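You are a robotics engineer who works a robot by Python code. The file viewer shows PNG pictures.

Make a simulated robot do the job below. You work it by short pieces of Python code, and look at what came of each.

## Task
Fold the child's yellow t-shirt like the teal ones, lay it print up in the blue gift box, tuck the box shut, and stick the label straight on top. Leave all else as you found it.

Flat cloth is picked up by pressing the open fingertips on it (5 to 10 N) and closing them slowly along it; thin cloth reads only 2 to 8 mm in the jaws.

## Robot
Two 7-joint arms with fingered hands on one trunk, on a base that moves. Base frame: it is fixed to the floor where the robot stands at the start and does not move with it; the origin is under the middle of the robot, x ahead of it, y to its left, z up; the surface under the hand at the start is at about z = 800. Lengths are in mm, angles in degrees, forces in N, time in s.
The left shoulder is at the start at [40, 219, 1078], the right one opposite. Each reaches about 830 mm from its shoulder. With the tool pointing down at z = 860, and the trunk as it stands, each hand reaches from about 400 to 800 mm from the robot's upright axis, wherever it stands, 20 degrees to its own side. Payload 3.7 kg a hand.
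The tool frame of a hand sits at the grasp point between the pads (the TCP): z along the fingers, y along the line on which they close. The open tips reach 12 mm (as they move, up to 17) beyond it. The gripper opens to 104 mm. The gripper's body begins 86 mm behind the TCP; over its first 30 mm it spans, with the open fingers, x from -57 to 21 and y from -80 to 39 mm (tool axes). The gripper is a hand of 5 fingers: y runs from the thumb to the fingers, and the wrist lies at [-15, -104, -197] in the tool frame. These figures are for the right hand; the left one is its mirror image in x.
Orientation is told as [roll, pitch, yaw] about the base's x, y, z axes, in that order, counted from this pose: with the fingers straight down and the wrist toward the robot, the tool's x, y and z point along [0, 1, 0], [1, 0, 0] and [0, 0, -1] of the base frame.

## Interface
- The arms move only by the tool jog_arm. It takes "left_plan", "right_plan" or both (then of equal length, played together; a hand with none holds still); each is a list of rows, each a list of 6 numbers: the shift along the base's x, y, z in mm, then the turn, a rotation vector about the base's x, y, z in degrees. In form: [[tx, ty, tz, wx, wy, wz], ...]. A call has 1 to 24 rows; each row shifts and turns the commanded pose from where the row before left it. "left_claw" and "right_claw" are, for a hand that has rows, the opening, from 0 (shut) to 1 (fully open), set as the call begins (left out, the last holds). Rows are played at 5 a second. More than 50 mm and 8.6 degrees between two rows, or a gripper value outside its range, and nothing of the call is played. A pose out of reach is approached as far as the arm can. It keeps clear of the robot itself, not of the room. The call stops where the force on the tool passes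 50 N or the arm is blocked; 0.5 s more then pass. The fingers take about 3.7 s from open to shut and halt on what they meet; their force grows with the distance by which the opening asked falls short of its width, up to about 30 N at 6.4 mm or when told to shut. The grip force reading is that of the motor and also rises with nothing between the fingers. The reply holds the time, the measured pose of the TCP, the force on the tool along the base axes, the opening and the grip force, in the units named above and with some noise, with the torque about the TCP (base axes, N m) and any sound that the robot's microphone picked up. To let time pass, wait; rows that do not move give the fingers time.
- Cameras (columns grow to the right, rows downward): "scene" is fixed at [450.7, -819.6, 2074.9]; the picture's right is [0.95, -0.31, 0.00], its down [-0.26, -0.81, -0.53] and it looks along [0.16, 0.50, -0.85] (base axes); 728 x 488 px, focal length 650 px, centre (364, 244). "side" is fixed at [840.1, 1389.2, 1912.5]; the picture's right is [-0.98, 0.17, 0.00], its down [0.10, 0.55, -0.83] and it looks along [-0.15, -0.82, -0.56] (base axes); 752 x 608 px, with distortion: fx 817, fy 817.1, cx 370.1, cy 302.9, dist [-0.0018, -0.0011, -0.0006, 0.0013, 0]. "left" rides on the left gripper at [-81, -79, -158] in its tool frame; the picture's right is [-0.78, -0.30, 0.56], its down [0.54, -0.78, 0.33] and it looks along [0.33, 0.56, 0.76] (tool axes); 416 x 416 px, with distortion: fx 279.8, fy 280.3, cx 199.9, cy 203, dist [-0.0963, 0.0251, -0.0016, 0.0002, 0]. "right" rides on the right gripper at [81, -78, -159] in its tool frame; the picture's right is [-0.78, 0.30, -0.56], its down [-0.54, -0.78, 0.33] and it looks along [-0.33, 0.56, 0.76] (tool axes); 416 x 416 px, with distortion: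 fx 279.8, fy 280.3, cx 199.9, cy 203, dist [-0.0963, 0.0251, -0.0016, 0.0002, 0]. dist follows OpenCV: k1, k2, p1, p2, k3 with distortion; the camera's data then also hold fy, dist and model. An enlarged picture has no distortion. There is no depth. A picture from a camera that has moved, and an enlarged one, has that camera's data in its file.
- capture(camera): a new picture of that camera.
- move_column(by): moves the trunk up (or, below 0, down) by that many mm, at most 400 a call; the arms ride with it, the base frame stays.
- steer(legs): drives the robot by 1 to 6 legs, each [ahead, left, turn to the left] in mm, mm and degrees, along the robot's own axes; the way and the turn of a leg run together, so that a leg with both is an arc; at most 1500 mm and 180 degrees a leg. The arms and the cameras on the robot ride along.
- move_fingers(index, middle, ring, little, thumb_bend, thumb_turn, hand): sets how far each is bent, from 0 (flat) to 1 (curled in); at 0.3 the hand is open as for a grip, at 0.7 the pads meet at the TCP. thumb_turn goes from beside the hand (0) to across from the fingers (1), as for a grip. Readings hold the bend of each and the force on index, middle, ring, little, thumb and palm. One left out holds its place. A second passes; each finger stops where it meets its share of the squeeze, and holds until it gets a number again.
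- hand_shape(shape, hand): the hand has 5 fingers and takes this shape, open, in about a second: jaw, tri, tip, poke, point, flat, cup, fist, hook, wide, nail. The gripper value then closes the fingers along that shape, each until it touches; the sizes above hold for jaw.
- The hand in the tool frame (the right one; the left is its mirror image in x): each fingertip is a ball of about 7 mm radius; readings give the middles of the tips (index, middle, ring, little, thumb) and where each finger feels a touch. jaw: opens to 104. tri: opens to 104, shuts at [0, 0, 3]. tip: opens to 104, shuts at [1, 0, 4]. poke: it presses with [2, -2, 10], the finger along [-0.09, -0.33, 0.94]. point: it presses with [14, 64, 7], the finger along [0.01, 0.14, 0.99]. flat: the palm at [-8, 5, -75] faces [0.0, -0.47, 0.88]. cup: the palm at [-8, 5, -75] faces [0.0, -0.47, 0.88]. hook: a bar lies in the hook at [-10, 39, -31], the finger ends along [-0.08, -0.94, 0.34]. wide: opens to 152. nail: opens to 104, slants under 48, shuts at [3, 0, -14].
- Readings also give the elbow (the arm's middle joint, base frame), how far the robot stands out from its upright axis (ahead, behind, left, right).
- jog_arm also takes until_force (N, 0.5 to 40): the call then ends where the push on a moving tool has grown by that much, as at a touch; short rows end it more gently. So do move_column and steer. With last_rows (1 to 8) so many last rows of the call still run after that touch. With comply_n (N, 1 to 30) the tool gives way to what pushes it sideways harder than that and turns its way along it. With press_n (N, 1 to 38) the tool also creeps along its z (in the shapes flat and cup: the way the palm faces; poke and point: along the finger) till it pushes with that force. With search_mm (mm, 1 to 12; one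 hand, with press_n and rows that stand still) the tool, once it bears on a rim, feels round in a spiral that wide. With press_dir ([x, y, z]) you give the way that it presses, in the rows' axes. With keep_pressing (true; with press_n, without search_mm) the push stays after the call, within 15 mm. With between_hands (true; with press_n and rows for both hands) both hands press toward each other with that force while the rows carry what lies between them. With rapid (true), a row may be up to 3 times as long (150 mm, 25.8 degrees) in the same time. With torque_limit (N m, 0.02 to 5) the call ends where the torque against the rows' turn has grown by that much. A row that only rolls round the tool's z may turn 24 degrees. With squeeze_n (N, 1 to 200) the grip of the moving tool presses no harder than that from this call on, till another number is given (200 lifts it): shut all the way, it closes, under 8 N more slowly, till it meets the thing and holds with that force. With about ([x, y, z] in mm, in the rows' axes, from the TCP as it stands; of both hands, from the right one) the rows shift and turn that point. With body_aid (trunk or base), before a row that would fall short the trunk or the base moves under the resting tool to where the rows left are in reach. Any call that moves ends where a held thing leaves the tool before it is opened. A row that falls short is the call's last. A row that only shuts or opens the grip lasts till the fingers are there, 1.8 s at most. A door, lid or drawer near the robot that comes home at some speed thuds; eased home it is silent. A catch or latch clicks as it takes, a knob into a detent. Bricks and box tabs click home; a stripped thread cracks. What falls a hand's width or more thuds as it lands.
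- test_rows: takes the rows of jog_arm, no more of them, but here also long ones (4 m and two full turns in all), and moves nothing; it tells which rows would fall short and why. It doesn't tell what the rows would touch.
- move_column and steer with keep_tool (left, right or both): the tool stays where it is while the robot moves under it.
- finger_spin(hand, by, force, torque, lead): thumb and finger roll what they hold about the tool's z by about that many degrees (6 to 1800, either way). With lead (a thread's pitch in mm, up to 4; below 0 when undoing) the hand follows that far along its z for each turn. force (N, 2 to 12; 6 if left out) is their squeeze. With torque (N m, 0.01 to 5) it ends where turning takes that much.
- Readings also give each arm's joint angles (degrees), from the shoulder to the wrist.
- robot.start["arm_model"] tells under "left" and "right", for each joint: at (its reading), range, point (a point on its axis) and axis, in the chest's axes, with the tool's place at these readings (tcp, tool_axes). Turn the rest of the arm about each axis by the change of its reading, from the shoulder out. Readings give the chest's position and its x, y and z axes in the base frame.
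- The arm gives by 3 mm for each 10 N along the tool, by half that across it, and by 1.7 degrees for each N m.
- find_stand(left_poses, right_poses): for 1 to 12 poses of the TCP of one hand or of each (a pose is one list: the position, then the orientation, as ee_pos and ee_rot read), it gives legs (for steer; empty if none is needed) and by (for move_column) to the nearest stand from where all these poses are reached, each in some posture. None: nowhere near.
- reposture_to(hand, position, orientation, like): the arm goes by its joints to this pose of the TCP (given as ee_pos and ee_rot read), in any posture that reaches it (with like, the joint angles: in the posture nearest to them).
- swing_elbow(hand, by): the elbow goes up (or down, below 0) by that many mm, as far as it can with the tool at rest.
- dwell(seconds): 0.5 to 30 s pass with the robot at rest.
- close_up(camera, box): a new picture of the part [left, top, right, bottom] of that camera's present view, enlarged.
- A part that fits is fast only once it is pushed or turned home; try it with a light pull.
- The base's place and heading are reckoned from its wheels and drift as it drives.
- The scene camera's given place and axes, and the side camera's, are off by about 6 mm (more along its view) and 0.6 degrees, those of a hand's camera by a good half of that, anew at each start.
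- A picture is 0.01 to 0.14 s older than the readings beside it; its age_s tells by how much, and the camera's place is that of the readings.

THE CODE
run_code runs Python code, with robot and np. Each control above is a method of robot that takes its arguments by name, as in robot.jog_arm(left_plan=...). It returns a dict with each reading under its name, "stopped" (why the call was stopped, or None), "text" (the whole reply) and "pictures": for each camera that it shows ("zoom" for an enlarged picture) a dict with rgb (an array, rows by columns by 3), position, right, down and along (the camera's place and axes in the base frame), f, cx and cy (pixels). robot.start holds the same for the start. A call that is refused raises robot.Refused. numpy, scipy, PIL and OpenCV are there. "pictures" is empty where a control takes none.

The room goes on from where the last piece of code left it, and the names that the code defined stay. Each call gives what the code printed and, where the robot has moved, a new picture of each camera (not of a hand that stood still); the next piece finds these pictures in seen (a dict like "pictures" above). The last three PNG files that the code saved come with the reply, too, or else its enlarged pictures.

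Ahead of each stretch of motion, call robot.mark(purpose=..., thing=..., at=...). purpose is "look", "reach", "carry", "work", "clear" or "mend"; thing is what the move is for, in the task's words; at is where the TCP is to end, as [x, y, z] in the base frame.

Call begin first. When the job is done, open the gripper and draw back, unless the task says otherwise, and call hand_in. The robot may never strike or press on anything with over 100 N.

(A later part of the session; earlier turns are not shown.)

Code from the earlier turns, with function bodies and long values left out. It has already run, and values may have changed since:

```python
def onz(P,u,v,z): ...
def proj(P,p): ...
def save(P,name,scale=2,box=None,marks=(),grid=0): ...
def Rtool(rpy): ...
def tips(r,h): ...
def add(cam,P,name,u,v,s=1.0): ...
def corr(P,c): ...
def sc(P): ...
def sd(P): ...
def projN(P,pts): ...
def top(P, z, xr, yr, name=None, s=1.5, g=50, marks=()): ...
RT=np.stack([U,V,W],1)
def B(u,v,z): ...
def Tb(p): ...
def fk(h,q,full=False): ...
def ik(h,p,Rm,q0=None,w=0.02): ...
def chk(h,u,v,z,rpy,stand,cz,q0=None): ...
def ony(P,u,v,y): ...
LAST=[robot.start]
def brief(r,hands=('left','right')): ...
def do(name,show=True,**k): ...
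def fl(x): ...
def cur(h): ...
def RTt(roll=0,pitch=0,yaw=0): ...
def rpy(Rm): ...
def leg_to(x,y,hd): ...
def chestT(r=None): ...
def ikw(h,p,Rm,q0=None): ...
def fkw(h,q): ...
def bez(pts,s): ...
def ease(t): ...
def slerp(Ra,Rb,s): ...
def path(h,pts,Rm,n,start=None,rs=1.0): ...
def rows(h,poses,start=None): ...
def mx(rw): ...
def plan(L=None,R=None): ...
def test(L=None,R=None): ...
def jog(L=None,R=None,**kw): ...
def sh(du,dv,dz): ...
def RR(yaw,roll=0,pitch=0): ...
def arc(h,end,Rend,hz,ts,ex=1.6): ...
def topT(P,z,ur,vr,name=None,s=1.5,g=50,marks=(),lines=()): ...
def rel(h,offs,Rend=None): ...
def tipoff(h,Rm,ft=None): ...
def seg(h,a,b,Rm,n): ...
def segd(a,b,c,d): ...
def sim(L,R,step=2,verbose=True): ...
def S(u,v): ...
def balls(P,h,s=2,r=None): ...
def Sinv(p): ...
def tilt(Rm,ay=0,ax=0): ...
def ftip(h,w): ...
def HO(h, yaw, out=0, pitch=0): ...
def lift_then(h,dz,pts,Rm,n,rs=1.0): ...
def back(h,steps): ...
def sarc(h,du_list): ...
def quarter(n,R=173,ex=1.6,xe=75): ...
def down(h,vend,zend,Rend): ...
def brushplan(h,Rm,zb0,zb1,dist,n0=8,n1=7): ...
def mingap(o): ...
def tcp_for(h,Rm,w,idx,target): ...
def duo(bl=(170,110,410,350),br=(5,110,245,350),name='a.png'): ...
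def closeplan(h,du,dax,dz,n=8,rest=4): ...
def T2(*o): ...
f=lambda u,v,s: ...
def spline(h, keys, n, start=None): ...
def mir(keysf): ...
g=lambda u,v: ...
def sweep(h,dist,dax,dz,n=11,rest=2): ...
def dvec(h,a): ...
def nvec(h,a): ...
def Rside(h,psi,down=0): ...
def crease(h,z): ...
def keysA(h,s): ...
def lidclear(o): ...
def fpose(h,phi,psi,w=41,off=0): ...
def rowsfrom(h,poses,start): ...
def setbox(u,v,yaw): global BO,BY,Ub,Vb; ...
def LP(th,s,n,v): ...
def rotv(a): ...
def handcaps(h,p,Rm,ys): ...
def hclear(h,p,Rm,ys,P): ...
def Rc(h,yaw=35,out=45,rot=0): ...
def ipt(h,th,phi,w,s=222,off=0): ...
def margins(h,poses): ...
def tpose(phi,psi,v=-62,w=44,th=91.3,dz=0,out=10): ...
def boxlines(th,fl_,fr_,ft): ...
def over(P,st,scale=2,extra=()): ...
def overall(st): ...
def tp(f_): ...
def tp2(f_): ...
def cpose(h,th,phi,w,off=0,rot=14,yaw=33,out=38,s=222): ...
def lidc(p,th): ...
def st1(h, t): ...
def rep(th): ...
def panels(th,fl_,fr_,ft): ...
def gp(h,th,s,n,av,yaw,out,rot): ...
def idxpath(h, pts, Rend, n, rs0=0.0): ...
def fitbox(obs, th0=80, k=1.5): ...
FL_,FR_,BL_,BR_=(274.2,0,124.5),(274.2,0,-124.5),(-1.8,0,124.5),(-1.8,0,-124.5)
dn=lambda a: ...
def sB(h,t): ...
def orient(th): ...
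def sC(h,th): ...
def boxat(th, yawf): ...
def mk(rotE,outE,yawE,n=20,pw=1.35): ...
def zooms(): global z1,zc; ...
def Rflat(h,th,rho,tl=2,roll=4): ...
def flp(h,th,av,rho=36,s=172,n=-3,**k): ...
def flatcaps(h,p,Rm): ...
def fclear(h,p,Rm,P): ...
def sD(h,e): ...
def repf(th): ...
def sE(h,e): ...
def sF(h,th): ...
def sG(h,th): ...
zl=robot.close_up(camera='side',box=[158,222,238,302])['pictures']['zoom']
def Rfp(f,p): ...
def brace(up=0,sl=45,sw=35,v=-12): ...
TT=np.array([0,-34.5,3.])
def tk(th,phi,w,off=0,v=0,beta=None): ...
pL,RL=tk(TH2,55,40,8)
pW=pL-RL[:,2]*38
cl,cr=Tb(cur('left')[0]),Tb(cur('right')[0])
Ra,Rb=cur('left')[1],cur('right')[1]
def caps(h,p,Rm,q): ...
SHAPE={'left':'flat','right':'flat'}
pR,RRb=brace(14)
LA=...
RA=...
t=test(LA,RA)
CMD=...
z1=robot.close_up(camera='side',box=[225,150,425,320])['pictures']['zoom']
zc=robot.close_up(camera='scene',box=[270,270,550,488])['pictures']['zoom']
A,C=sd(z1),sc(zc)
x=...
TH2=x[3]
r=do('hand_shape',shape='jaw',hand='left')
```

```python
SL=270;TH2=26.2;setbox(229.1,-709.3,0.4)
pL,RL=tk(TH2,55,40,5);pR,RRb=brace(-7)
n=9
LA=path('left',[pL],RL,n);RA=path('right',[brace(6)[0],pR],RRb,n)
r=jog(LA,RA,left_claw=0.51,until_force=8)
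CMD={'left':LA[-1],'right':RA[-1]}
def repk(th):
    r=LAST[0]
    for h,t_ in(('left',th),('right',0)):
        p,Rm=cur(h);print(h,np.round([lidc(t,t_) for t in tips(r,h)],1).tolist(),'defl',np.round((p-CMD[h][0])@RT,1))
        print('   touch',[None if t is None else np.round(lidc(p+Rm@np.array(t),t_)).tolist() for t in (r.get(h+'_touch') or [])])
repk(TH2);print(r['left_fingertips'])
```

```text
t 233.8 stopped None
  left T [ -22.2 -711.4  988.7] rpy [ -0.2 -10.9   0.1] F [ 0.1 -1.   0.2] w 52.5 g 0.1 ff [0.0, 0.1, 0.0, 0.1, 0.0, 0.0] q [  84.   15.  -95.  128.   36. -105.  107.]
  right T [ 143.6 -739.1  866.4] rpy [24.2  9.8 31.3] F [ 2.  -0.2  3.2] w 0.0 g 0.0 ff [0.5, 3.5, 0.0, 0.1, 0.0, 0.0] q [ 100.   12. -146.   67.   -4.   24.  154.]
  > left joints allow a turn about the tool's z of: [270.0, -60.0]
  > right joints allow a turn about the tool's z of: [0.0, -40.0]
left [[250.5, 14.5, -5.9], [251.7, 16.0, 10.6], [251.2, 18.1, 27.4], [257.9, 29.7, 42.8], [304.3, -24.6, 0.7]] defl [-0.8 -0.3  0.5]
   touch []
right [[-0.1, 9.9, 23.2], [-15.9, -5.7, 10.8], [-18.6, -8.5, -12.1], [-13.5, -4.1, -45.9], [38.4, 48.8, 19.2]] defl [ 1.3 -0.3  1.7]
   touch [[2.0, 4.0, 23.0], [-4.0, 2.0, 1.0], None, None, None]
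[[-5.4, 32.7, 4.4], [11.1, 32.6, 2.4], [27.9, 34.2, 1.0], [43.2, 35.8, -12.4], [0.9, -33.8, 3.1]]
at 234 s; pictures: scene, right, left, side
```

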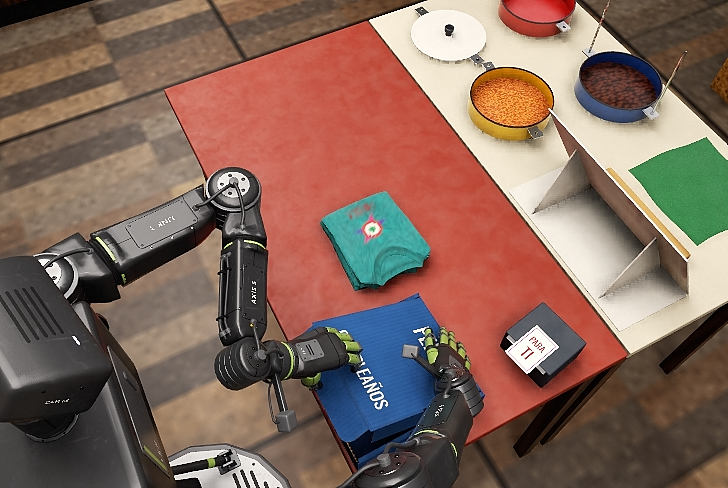

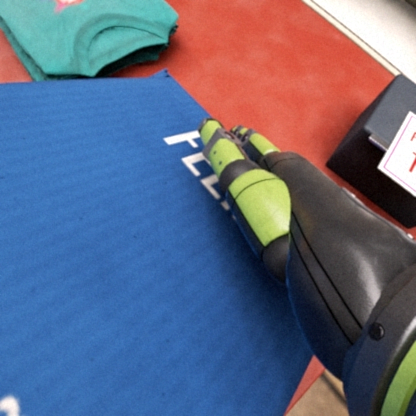

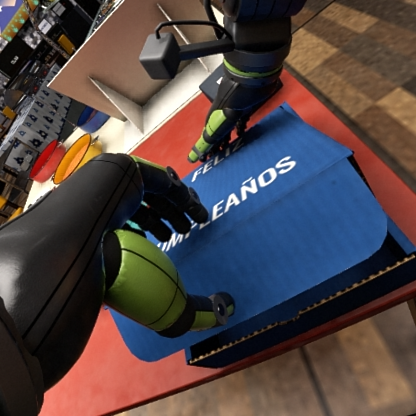

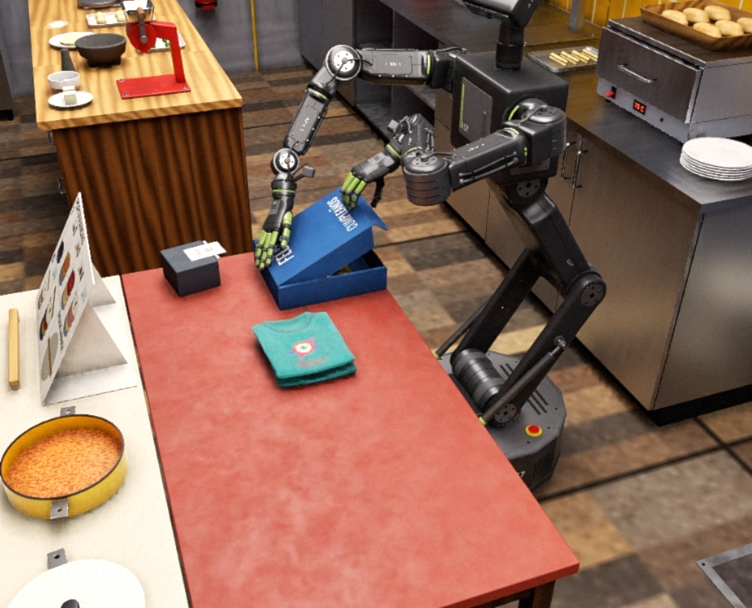

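```python
def sT(e):
    a=np.clip((e-0.1)/0.9,0,1);return tk(TH2,55+48*a,40-6*a,5*(1-min(1,e/0.1))-6*a,beta=37+4*a)
es=[ease(i/12) for i in range(1,13)]
LA=[sT(e) for e in es];RA=[brace(-7-4*min(1,3*e)) for e in es]
k=dict(left_plan=rows('left',LA,start=CMD['left']),right_plan=rows('right',RA,start=CMD['right']))
robot.mark(purpose="work",thing="tuck flap of the blue gift box",at=fl(tk(8,103,34,-6,beta=41)[0]))
r=do('jog_arm',**k);CMD={'left':LA[-1],'right':RA[-1]};repk(TH2);print(r['left_fingertips'])
```

```text
t 237.0 stopped None
  left T [   6.5 -711.   966.3] rpy [ -0.1 -14.5   0.3] F [-4.9 -1.2  1.3] w 53.1 g 0.1 ff [0.0, 0.1, 0.0, 0.1, 4.5, 0.0] q [  82.   16.  -99.  123.   28. -101.  106.]
  right T [ 143.6 -738.6  863.4] rpy [24.4  9.6 31.2] F [2.  0.4 4.7] w 96.0 g 0.1 ff [4.8, 0.1, 0.1, 0.1, 0.2, 0.0] q [  99.   12. -146.   66.   -4.   24.  153.]
  > left joints allow a turn about the tool's z of: [80.0, -70.0]
  > right joints allow a turn about the tool's z of: [0.0, -40.0]
left [[215.3, 9.5, -6.2], [215.4, 9.7, 10.4], [216.9, 12.3, 27.7], [224.4, 23.5, 43.1], [268.1, -34.2, -0.7]] defl [-2.7 -0.1  0.9]
   touch [None, None, None, None, [263.0, -34.0, 0.0]]
right [[-0.9, 8.1, 23.1], [-15.2, -7.3, 10.8], [-18.7, -11.3, -11.8], [-13.1, -6.8, -45.7], [38.3, 46.1, 19.4]] defl [1.2 0.2 2.7]
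   touch [[2.0, 3.0, 23.0], None, None, None, None]
[[-6.0, 33.6, 4.3], [10.6, 33.7, 4.0], [27.9, 34.2, 1.0], [43.2, 35.8, -12.4], [-0.6, -34.9, 3.0]]
at 237 s; pictures: scene, right, left, side
```

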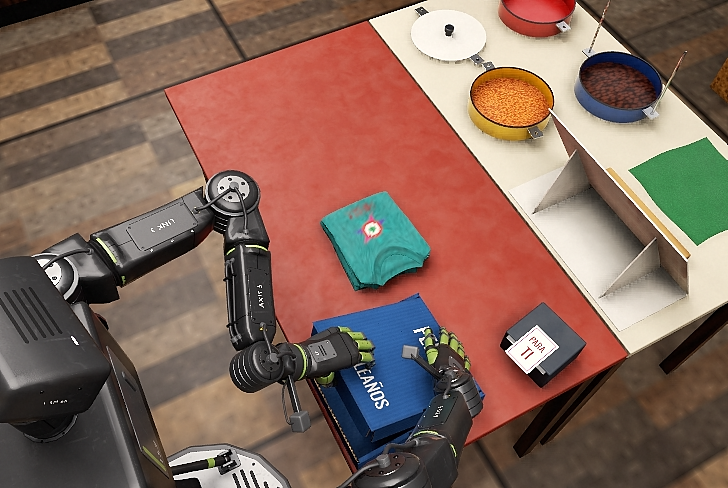

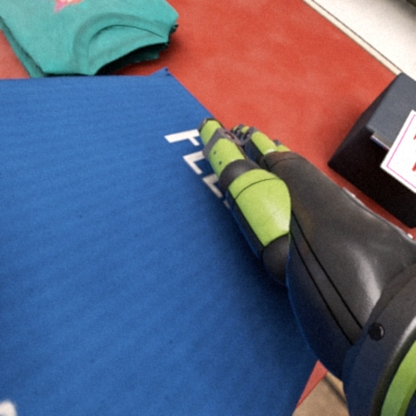

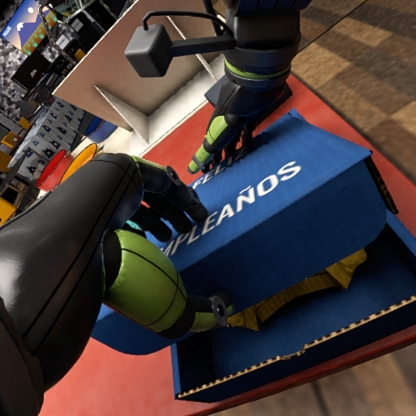

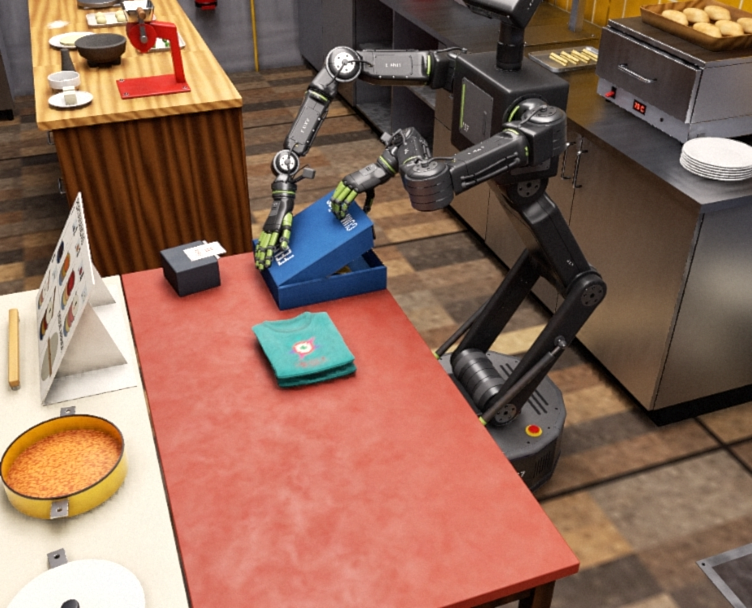

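```python
z1=robot.close_up(camera='side',box=[300,180,420,310])['pictures']['zoom']
zc=robot.close_up(camera='scene',box=[270,300,500,488])['pictures']['zoom']
overall((TH2,87,87,103))
```

```text
at 237 s; pictures: c.png, a.png, b.png
```

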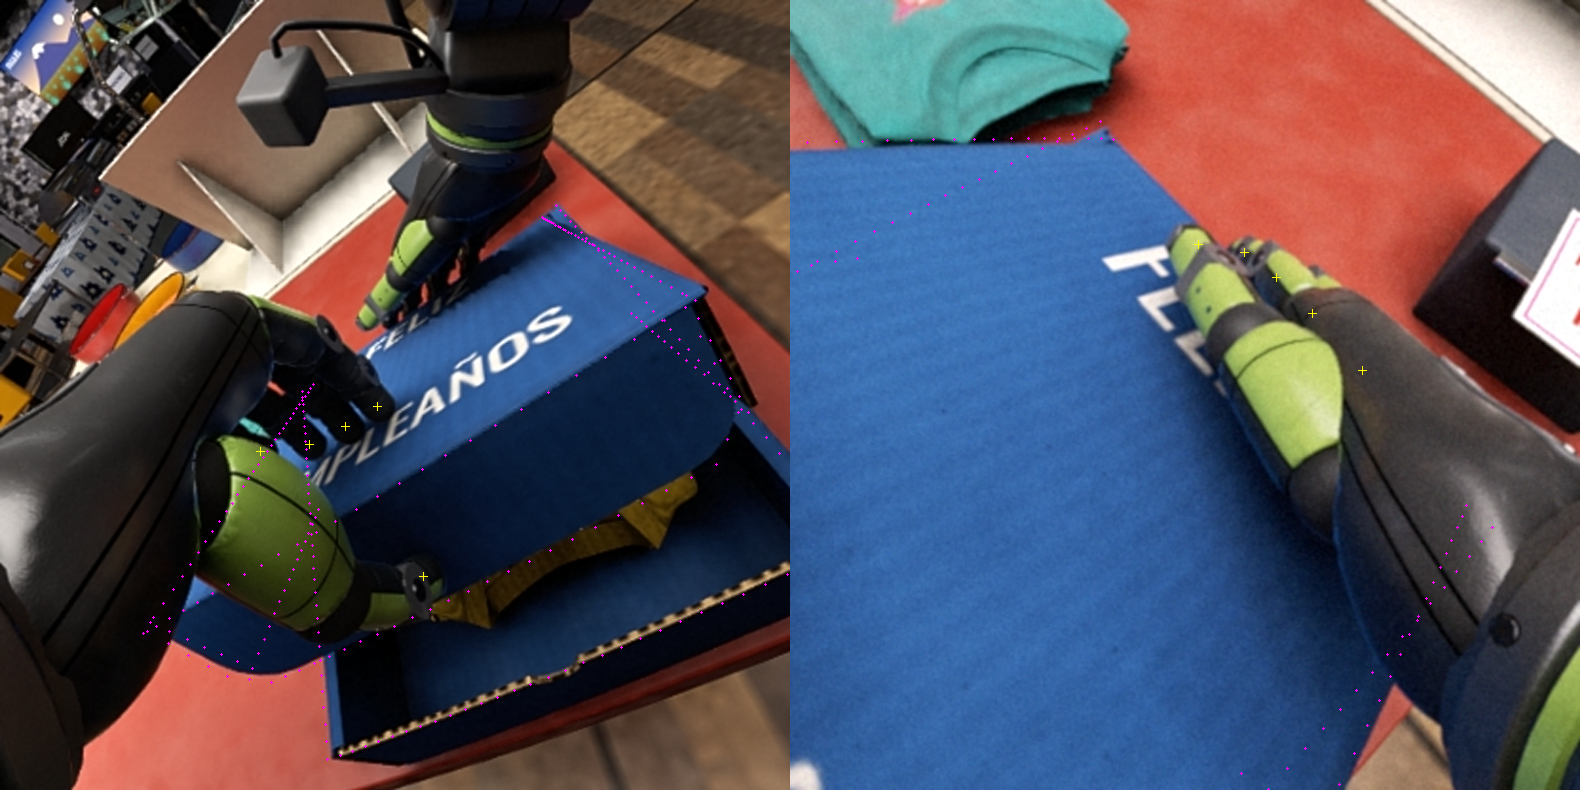

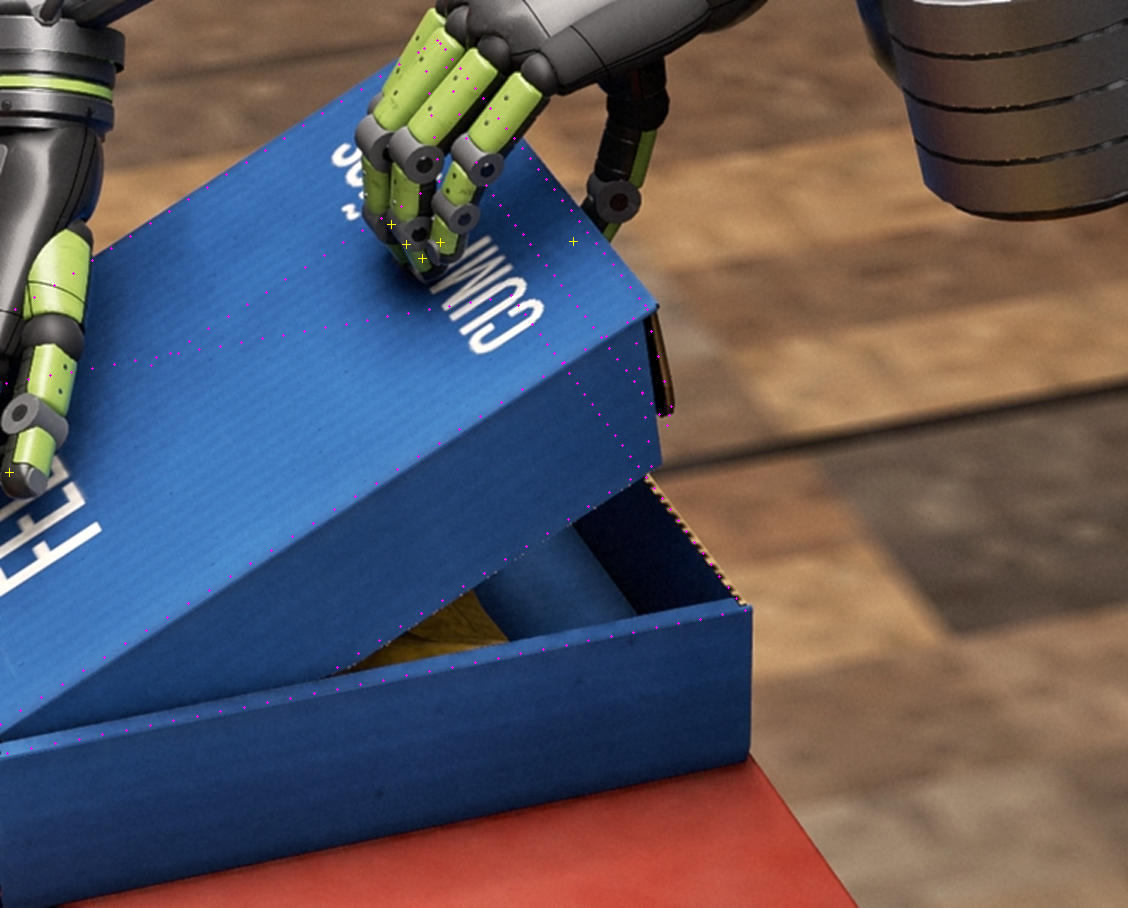

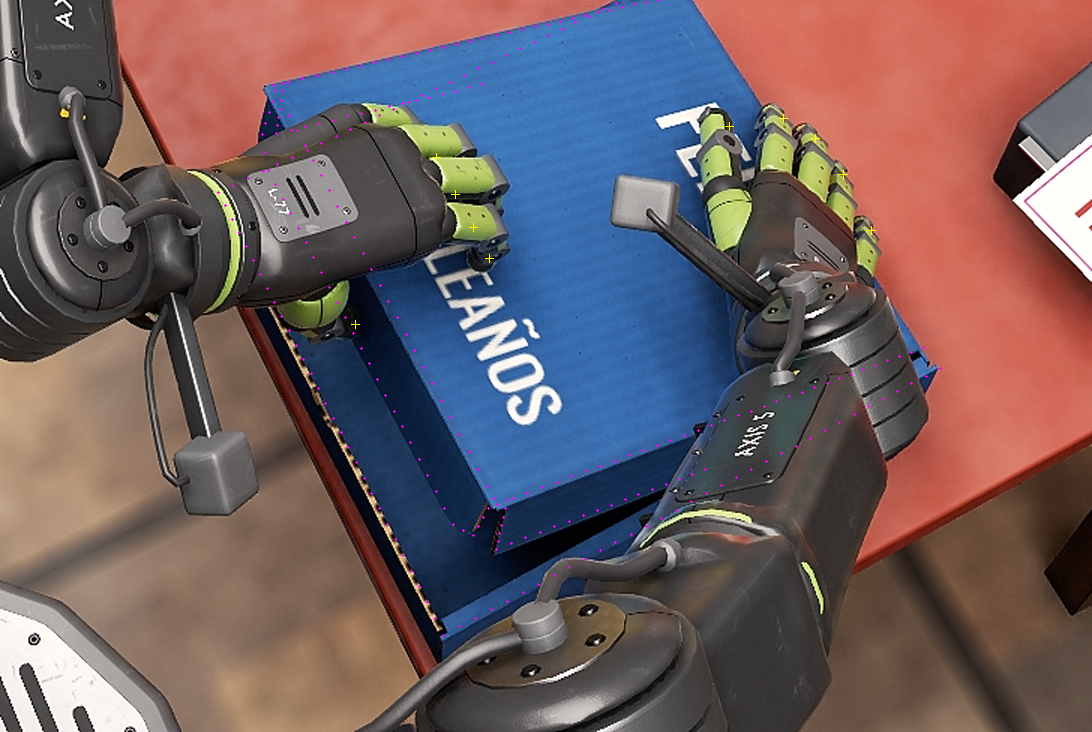

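```python
ths=[TH2+(8.6-TH2)*ease(i/11) for i in range(1,12)]
LA=[tk(t,103,34,-6,beta=41) for t in ths]
k=dict(left_plan=rows('left',LA,start=CMD['left']))
t=robot.test_rows(**k);print(t['text'].split('\n')[0])
r=do('jog_arm',until_force=10,**k);CMD['left']=LA[-1];repk(8.6)
```

```text
every row is in reach
t 240.8 stopped None
  left T [ -13.1 -711.8  895.2] rpy [  0.1 -32.5   0. ] F [-4.2 -1.7  3.3] w 53.4 g 0.0 ff [0.6, 1.2, 0.1, 0.0, 3.1, 0.0] q [  70.   10. -118.  120.   -5. -110.  116.]
  right T [ 145.  -738.6  864.8] rpy [24.4  9.2 31.1] F [2.8 0.  6.1] w 0.0 g 0.0 ff [6.6, 0.1, 0.1, 0.1, 0.1, 0.0] q [  99.   12. -146.   66.   -4.   23.  153.]
  > left joints allow a turn about the tool's z of: [120.0, -10.0]
left [[215.6, 10.5, -7.0], [215.7, 10.8, 9.6], [217.2, 13.5, 26.9], [224.7, 24.6, 42.2], [268.2, -33.0, -0.5]] defl [-2.9 -0.8  0.9]
   touch [[215.0, 4.0, -7.0], [211.0, 5.0, 10.0], None, None, [262.0, -31.0, -0.0]]
right [[2.7, 7.2, 22.8], [-16.7, -5.1, 10.6], [-20.2, -9.2, -12.0], [-14.5, -4.8, -45.9], [37.1, 47.9, 19.1]] defl [2.7 0.2 4.1]
   touch [[3.0, 2.0, 21.0], None, None, None, None]
at 241 s; pictures: scene, left, side
```

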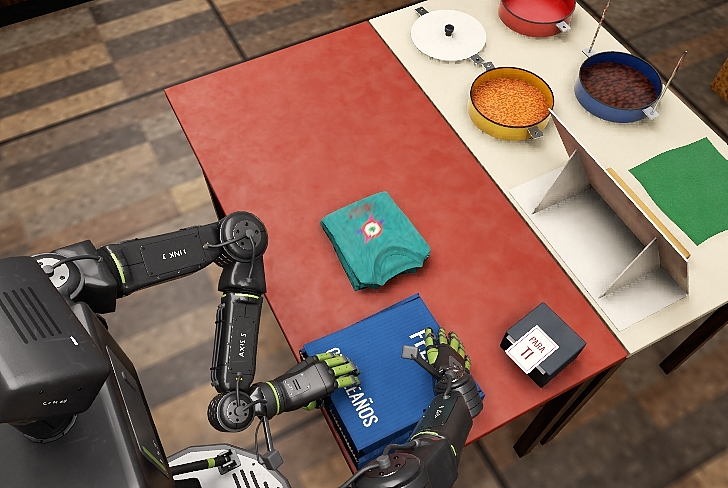

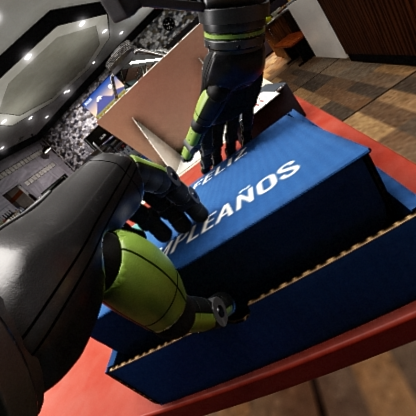

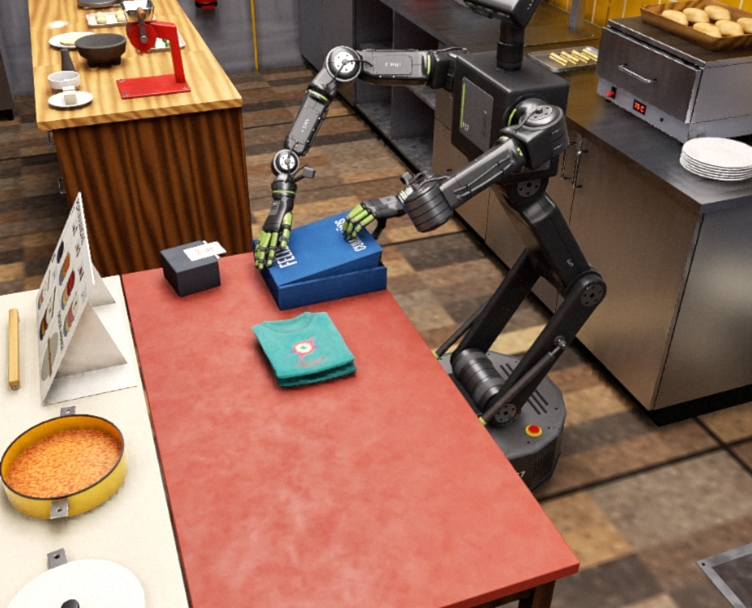

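```python
z1=robot.close_up(camera='side',box=[310,205,420,310])['pictures']['zoom']
zc=robot.close_up(camera='scene',box=[270,300,500,488])['pictures']['zoom']
seen2={h:robot.capture(camera=h)['pictures'][h] for h in('left',)}
save(z1,'a.png',1.4);save(zc,'b.png',1.4);save(seen2['left'],'c.png',2.2)
```

```text
at 241 s; pictures: a.png, b.png, c.png
```

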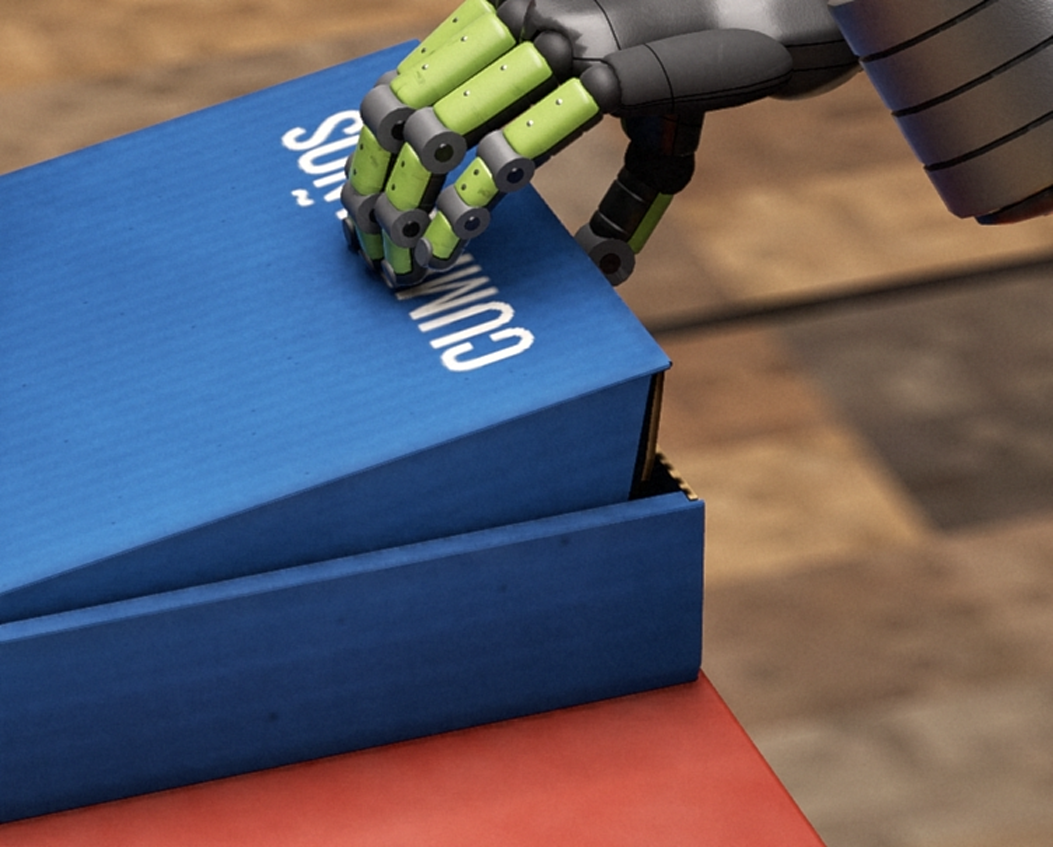

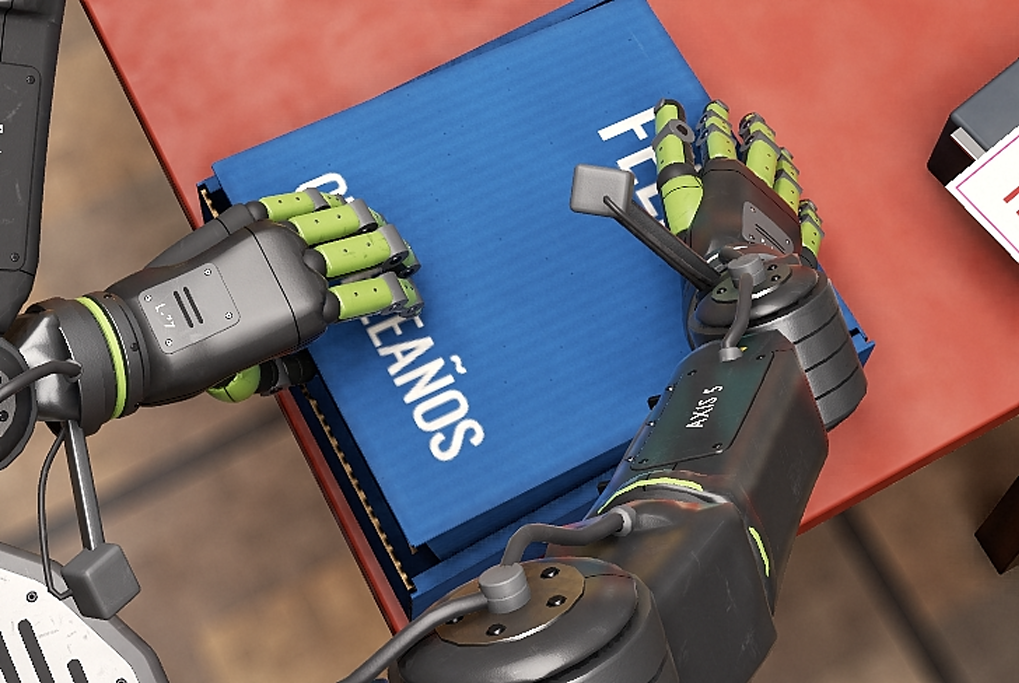

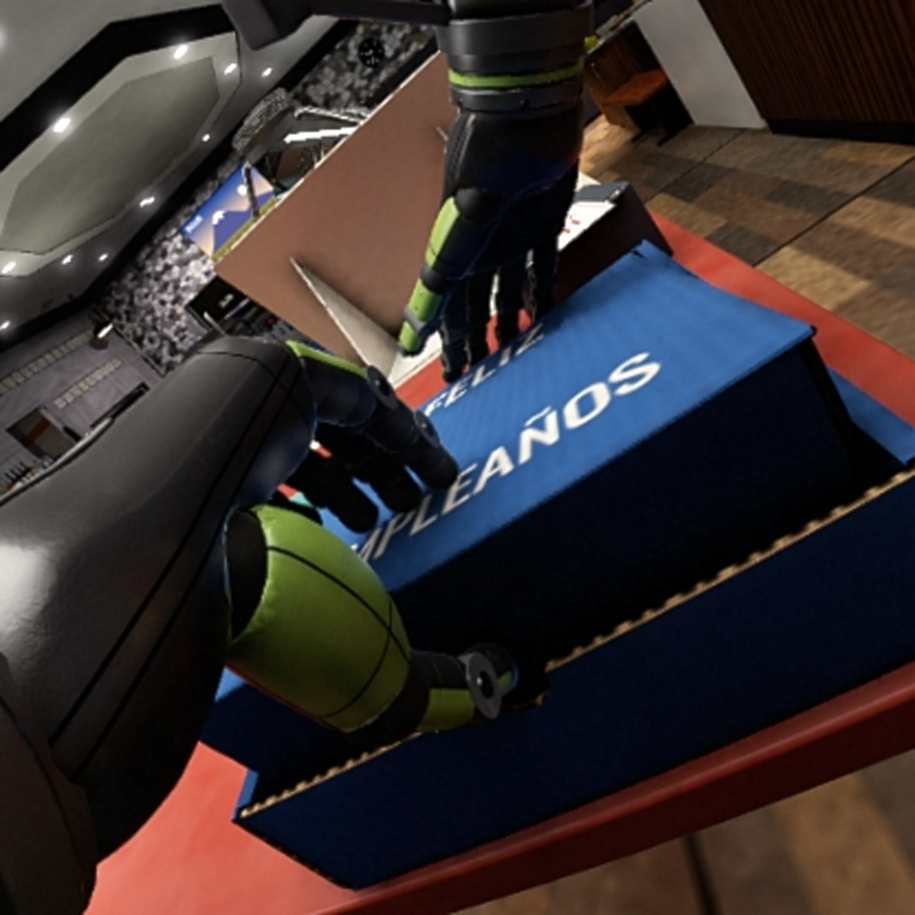

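```python
IL=np.array([-5.5,33,4.4]);i0=lidc(CMD['left'][0]+CMD['left'][1]@IL,8.6);print(i0)
def sP(e):
    a=ease(min(1,e/0.55));b=np.clip((e-0.3)/0.7,0,1);th=8.6+(-0.3-8.6)*(b*b*(3-2*b))
    Rm=rotv(th-(41+(9-41)*a))@RTt(yaw=BY);return (LP(th,i0[0]+5*a,i0[1],i0[2])-Rm@IL,Rm),th
Q=[sP(i/12) for i in range(1,13)];LA=[q[0] for q in Q]
print([np.round(lidc(p+Rm@TT,0)[:2]).tolist() for p,Rm in LA])
k=dict(left_plan=rows('left',LA,start=CMD['left']));print(mx(k['left_plan']),mingap(sim(LA,None,step=2,verbose=False)))
t=robot.test_rows(**k);print(t['text'].split('\n')[0])
if 'every row is in reach' in t['text']:
    robot.mark(purpose="work",thing="lid of the blue gift box",at=fl(LA[-1][0]))
    r=do('jog_arm',until_force=12,**k);CMD['left']=LA[-1];repk(0)
```

```text
[212.9   9.5  -5.5]
[[269.0, 9.0], [272.0, 15.0], [276.0, 22.0], [279.0, 29.0], [281.0, 33.0], [282.0, 32.0], [284.0, 27.0], [284.0, 19.0], [285.0, 12.0], [285.0, 5.0], [285.0, 1.0], [285.0, -1.0]]
(np.float64(6.9), np.float64(6.3)) 78.18501338302445
every row is in reach
t 243.9 stopped None
  left T [ -23. -711.  876.] rpy [ 0.  -9.5  0. ] F [ 1.  -1.2  3.4] w 54.3 g 0.0 ff [0.1, 3.4, 0.1, 0.1, 0.1, 0.0] q [  70.   16. -105.  120.   19.  -97.  108.]
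  right T [ 143.  -739.2  863.3] rpy [24.4  9.5 31.3] F [ 0.5 -0.2  4.7] w 0.0 g 0.0 ff [4.8, 0.0, 0.0, 0.0, 0.0, 0.0] q [  99.   12. -146.   66.   -4.   23.  153.]
  > left joints allow a turn about the tool's z of: [90.0, -70.0]
left [[218.3, 10.3, -6.2], [216.7, 11.3, 11.7], [218.1, 13.7, 27.7], [218.6, 27.1, 43.0], [285.7, -0.5, 0.3]] defl [-0.9  0.   1.6]
   touch [None, [215.0, 2.0, 9.0], None, None, None]
right [[2.1, 7.1, 22.7], [-14.5, -7.2, 10.4], [-17.5, -10.1, -13.5], [-12.6, -4.9, -45.9], [39.1, 46.1, 18.8]] defl [ 0.6 -0.4  2.6]
   touch [[1.0, 2.0, 22.0], None, None, None, None]
at 244 s; pictures: scene, left, side
```

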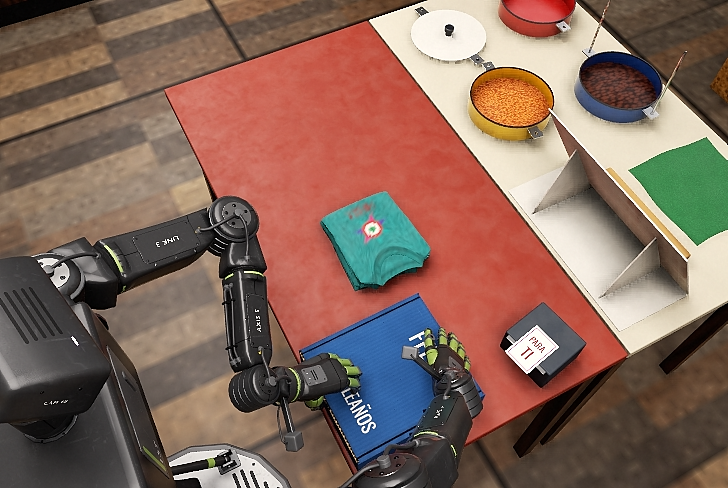

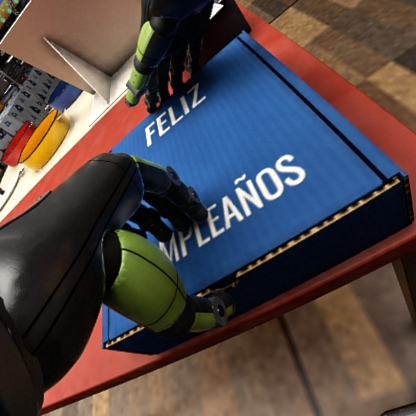

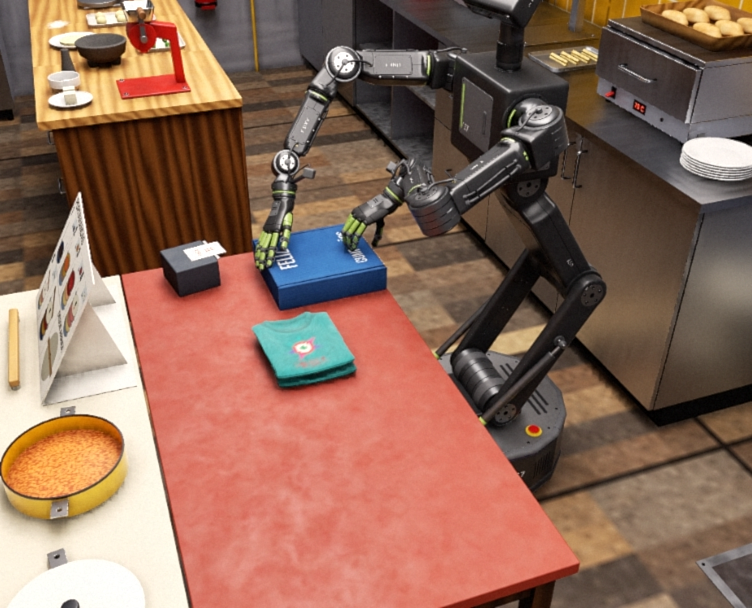

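```python
z1=robot.close_up(camera='side',box=[310,205,420,310])['pictures']['zoom']
zc=robot.close_up(camera='scene',box=[270,300,500,488])['pictures']['zoom']
seen2={h:robot.capture(camera=h)['pictures'][h] for h in('left',)}
save(z1,'a.png',1.4);save(zc,'b.png',1.4);save(seen2['left'],'c.png',2.2)
```

```text
at 244 s; pictures: a.png, b.png, c.png
```

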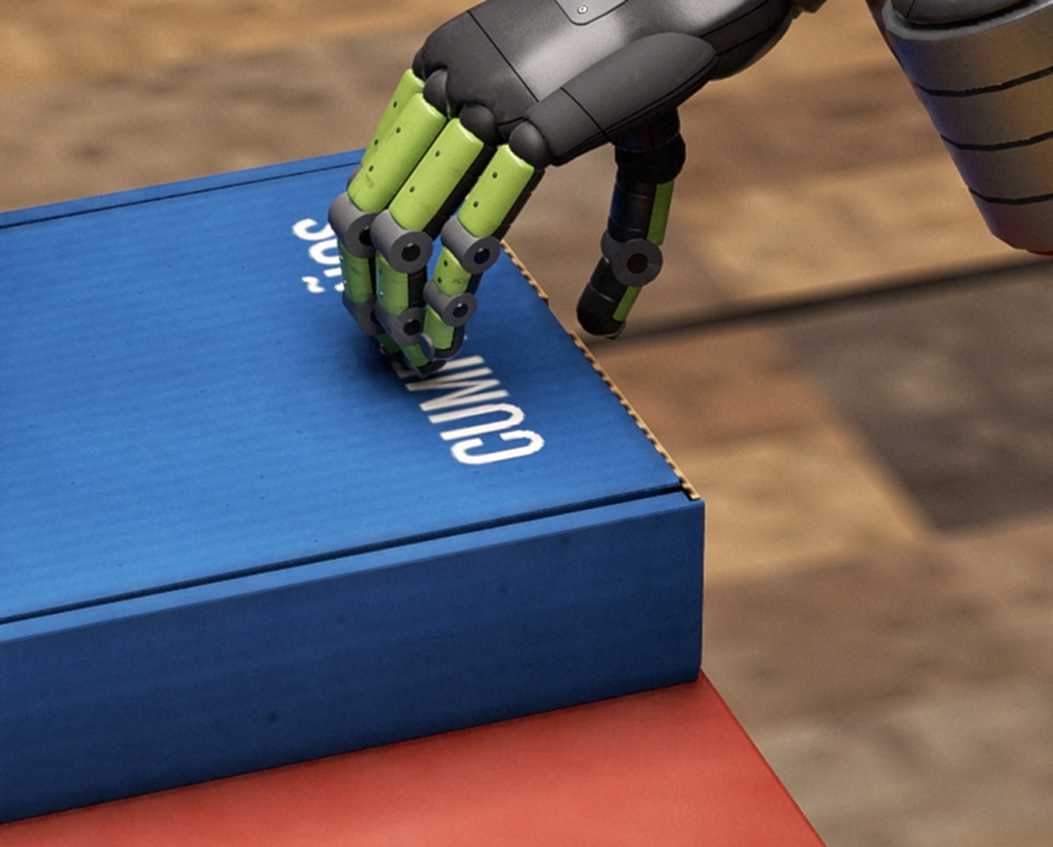

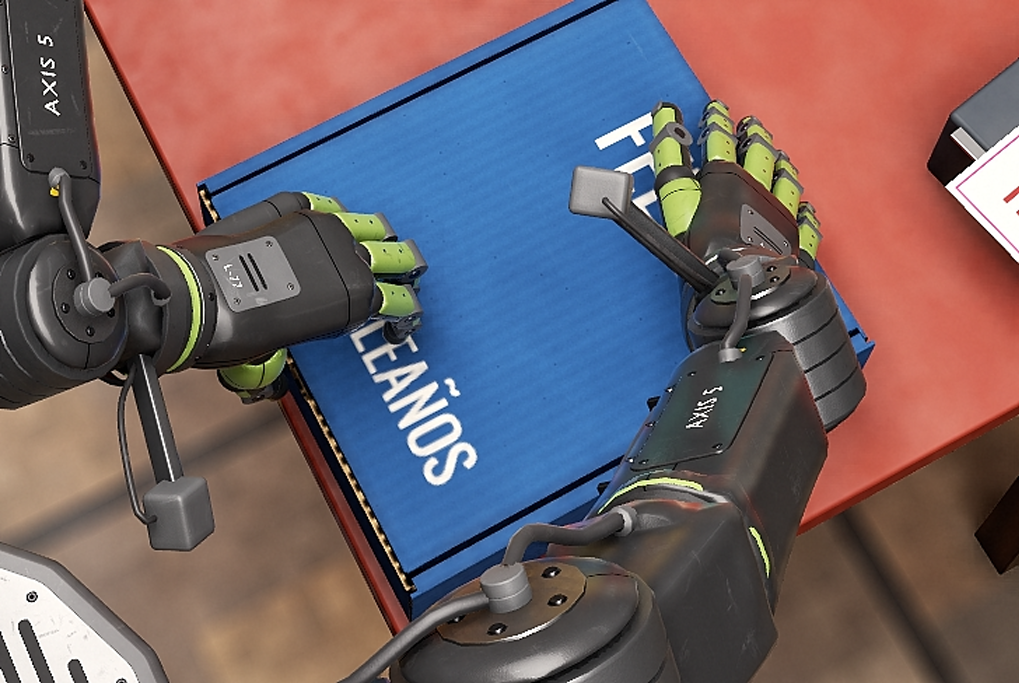

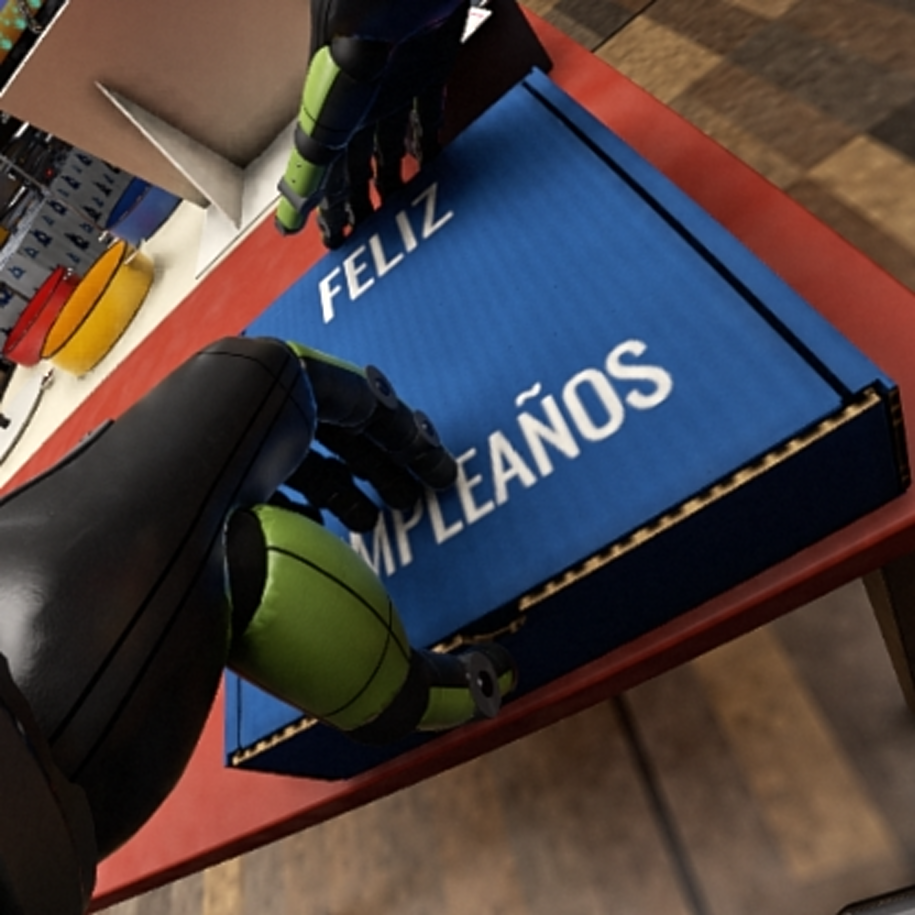

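```python
zl2=robot.close_up(camera='scene',box=[490,300,610,390])['pictures']['zoom'];save(zl2,'a.png',1.5,grid=50)
zr=robot.capture(camera='right')['pictures']['right'];save(zr,'b.png',2,grid=50)
for nm,px in dict(farR=(368,298),farL=(461,411),nearL=(823,316),nearR=(726,207),barR=(598,197),barL=(760,379),barR2=(571,204),barL2=(730,386)).items():
    print(nm,Tb(onz(sd(zl),px[0]/1.4,px[1]/1.4,877.5)))
print(LAST[0]['text'])
```

```text
farR [ 411.  -821.6  877.5]
farL [ 399.1 -761.8  877.5]
nearL [ 311.1 -776.5  877.5]
nearR [ 322.6 -836.2  877.5]
barR [ 350.8 -851.6  877.5]
barL [ 330.9 -752.6  877.5]
barR2 [ 357.5 -850.4  877.5]
barL2 [ 338.1 -751.8  877.5]
time: 243.9
left_ee_pos: [543.6, -414.5, 876.0]
left_ee_rot: [0.0, -9.5, 9.7]
left_force: [1.2, -1.0, 3.4]
left_wrist_torque: [0.15, -0.11, 0.06]
left_gripper_width: 54.3
left_grip_force: 0.0
left_shape: jaw
left_bend: [0.49, 0.48, 0.5, 0.5, 0.5, 1.0]
left_finger forces: [0.1, 3.4, 0.1, 0.1, 0.1, 0.0]
left_fingertips: [[-6.0, 33.6, 4.3], [11.9, 35.3, 3.6], [27.9, 34.2, 1.0], [43.2, 35.8, -12.4], [0.0, -34.7, 3.8]]
left_touch: [-, [9.6, 35.1, 12.6], -, -, -]
left_joint angles: [70.3, 16.0, -105.0, 119.6, 18.9, -97.4, 107.6]
left_elbow: [427.0, -133.8, 1101.0]
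right_ee_pos: [712.0, -414.4, 863.3]
right_ee_rot: [24.4, 9.5, 41.0]
right_force: [0.5, -0.1, 4.7]
right_wrist_torque: [0.31, -0.38, -0.09]
right_gripper_width: 0.0
right_grip_force: 0.0
right_shape: flat
right_bend: [0.0, 0.0, 0.0, 0.0, 0.7, 0.0]
right_finger forces: [4.8, 0.0, 0.0, 0.0, 0.0, 0.0]
right_fingertips: [[12.3, 95.8, -24.0], [-10.4, 106.0, -20.3], [-32.3, 96.9, -25.3], [-54.6, 75.4, -37.3], [40.2, 56.1, -47.5]]
right_touch: [[9.3, 97.4, -19.5], -, -, -, -]
right_joint angles: [98.7, 11.7, -146.1, 66.4, -3.6, 23.4, 153.2]
right_elbow: [545.9, -682.0, 1241.9]
left joints allow a turn about the tool's z of: [90.0, -70.0]
trunk travel left (down, up): [-448.0, 23.0]
robot x, y, heading: [152.4, -477.8, 10.2]
stands out: [670.0, 310.0, 360.0, 350.0]
chest position: [154.8, -475.0, 1210.5]
chest axes: [[0.9846, 0.175, -0.0022], [-0.175, 0.9846, 0.0005], [0.0023, -0.0001, 1.0]]
at 244 s; pictures: a.png, b.png
```

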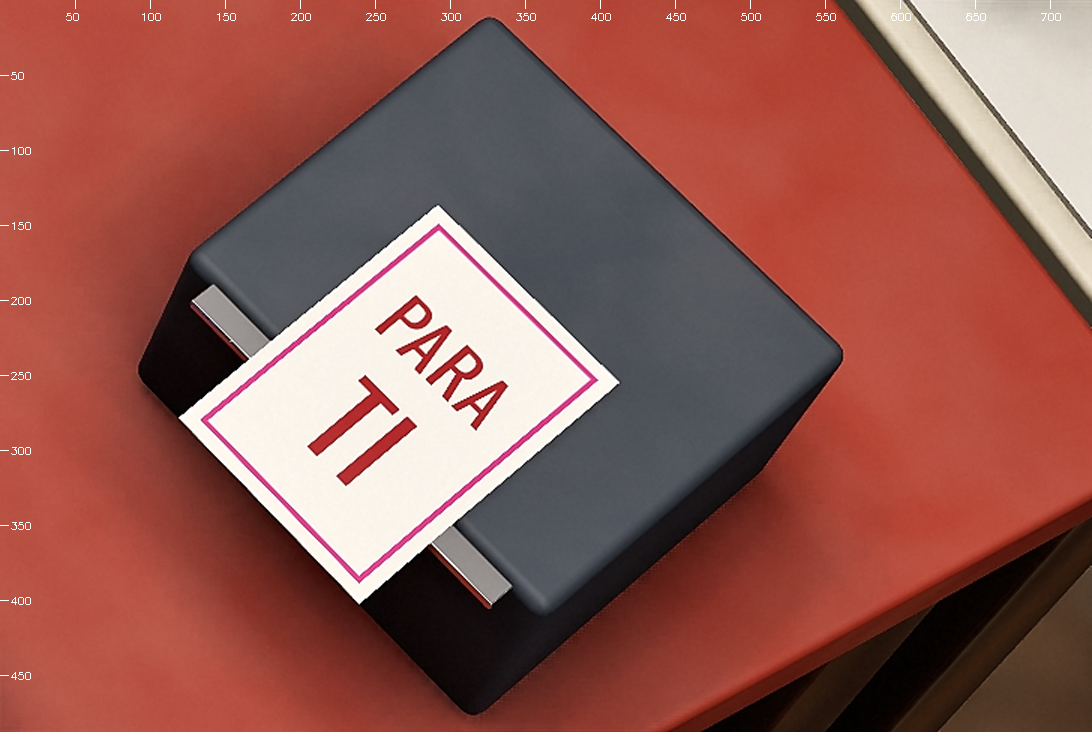

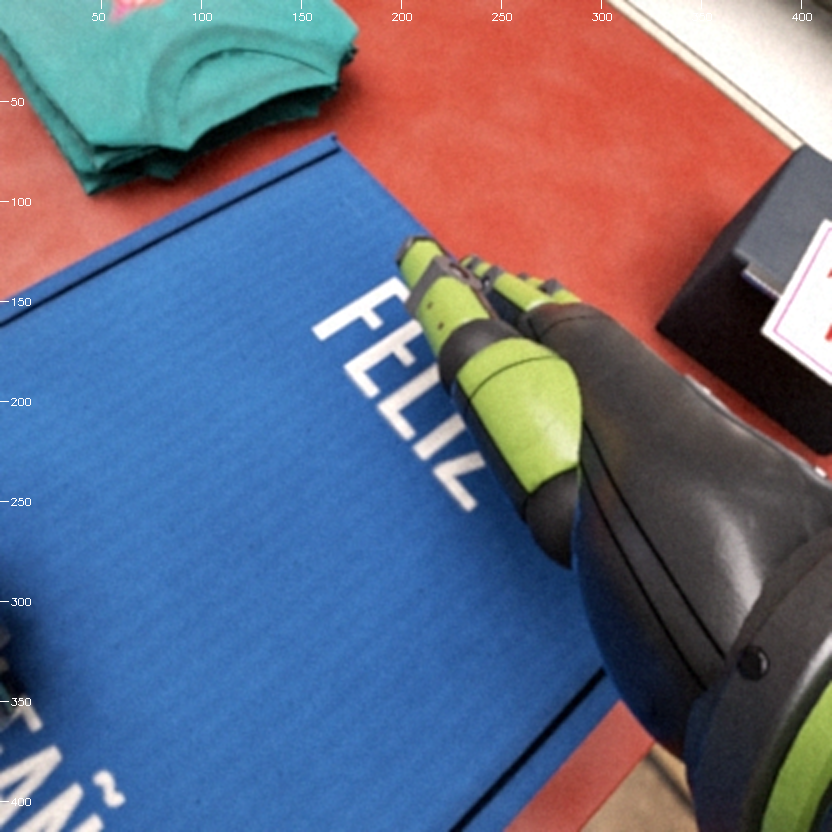

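```python
S={'farR':((368,298),(620,382)),'farL':((461,411),(438,205)),'nearL':((823,316),(178,417)),'nearR':((726,207),(359,603)),'barR':((598,197),(492,603)),'barL':((760,379),(192,301))}
LB={}
for nm,(a,b) in S.items():
    LB[nm],e=T2((sd(zl),(a[0]+.5)/1.4-.5,(a[1]+.5)/1.4-.5),(sc(zl2),(b[0]+.5)/1.5-.5,(b[1]+.5)/1.5-.5));print(nm,LB[nm],e)
print('hand cam nearL',T2((zr,381,165.5),(sd(zl),823/1.4,316/1.4)),'barL',T2((zr,371,134),(sd(zl),760/1.4,379/1.4)))
ax=(LB['farR']+LB['farL']-LB['nearR']-LB['nearL'])/2;print(ax,np.degrees(np.arctan2(ax[1],ax[0])),[np.degrees(np.arctan2((LB[a+'R']-LB[a+'L'])[0],-(LB[a+'R']-LB[a+'L'])[1])) for a in('far','near','bar')])
```

```text
farR [ 410.8 -820.6  877.9] [0.3, 0.3]
farL [ 399.  -761.3  877.7] [0.3, 0.3]
nearL [ 310.4 -778.5  876.2] [0.5, 0.5]
nearR [ 322.  -837.9  876.4] [0.4, 0.4]
barR [ 350.2 -852.6  876.8] [0.5, 0.5]
barL [ 330.4 -754.5  876.3] [0.3, 0.3]
hand cam nearL (array([ 311. , -781. ,  875.9]), [1.0, 1.0]) barL (array([ 330.9, -755.7,  876.4]), [0.8, 0.8])
[88.7 17.3  1.5] 11.001060047798884 [np.float64(11.309031984002758), np.float64(11.049477969907876), np.float64(11.434066538882723)]
at 244 s; pictures: none, as the robot has not moved
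```

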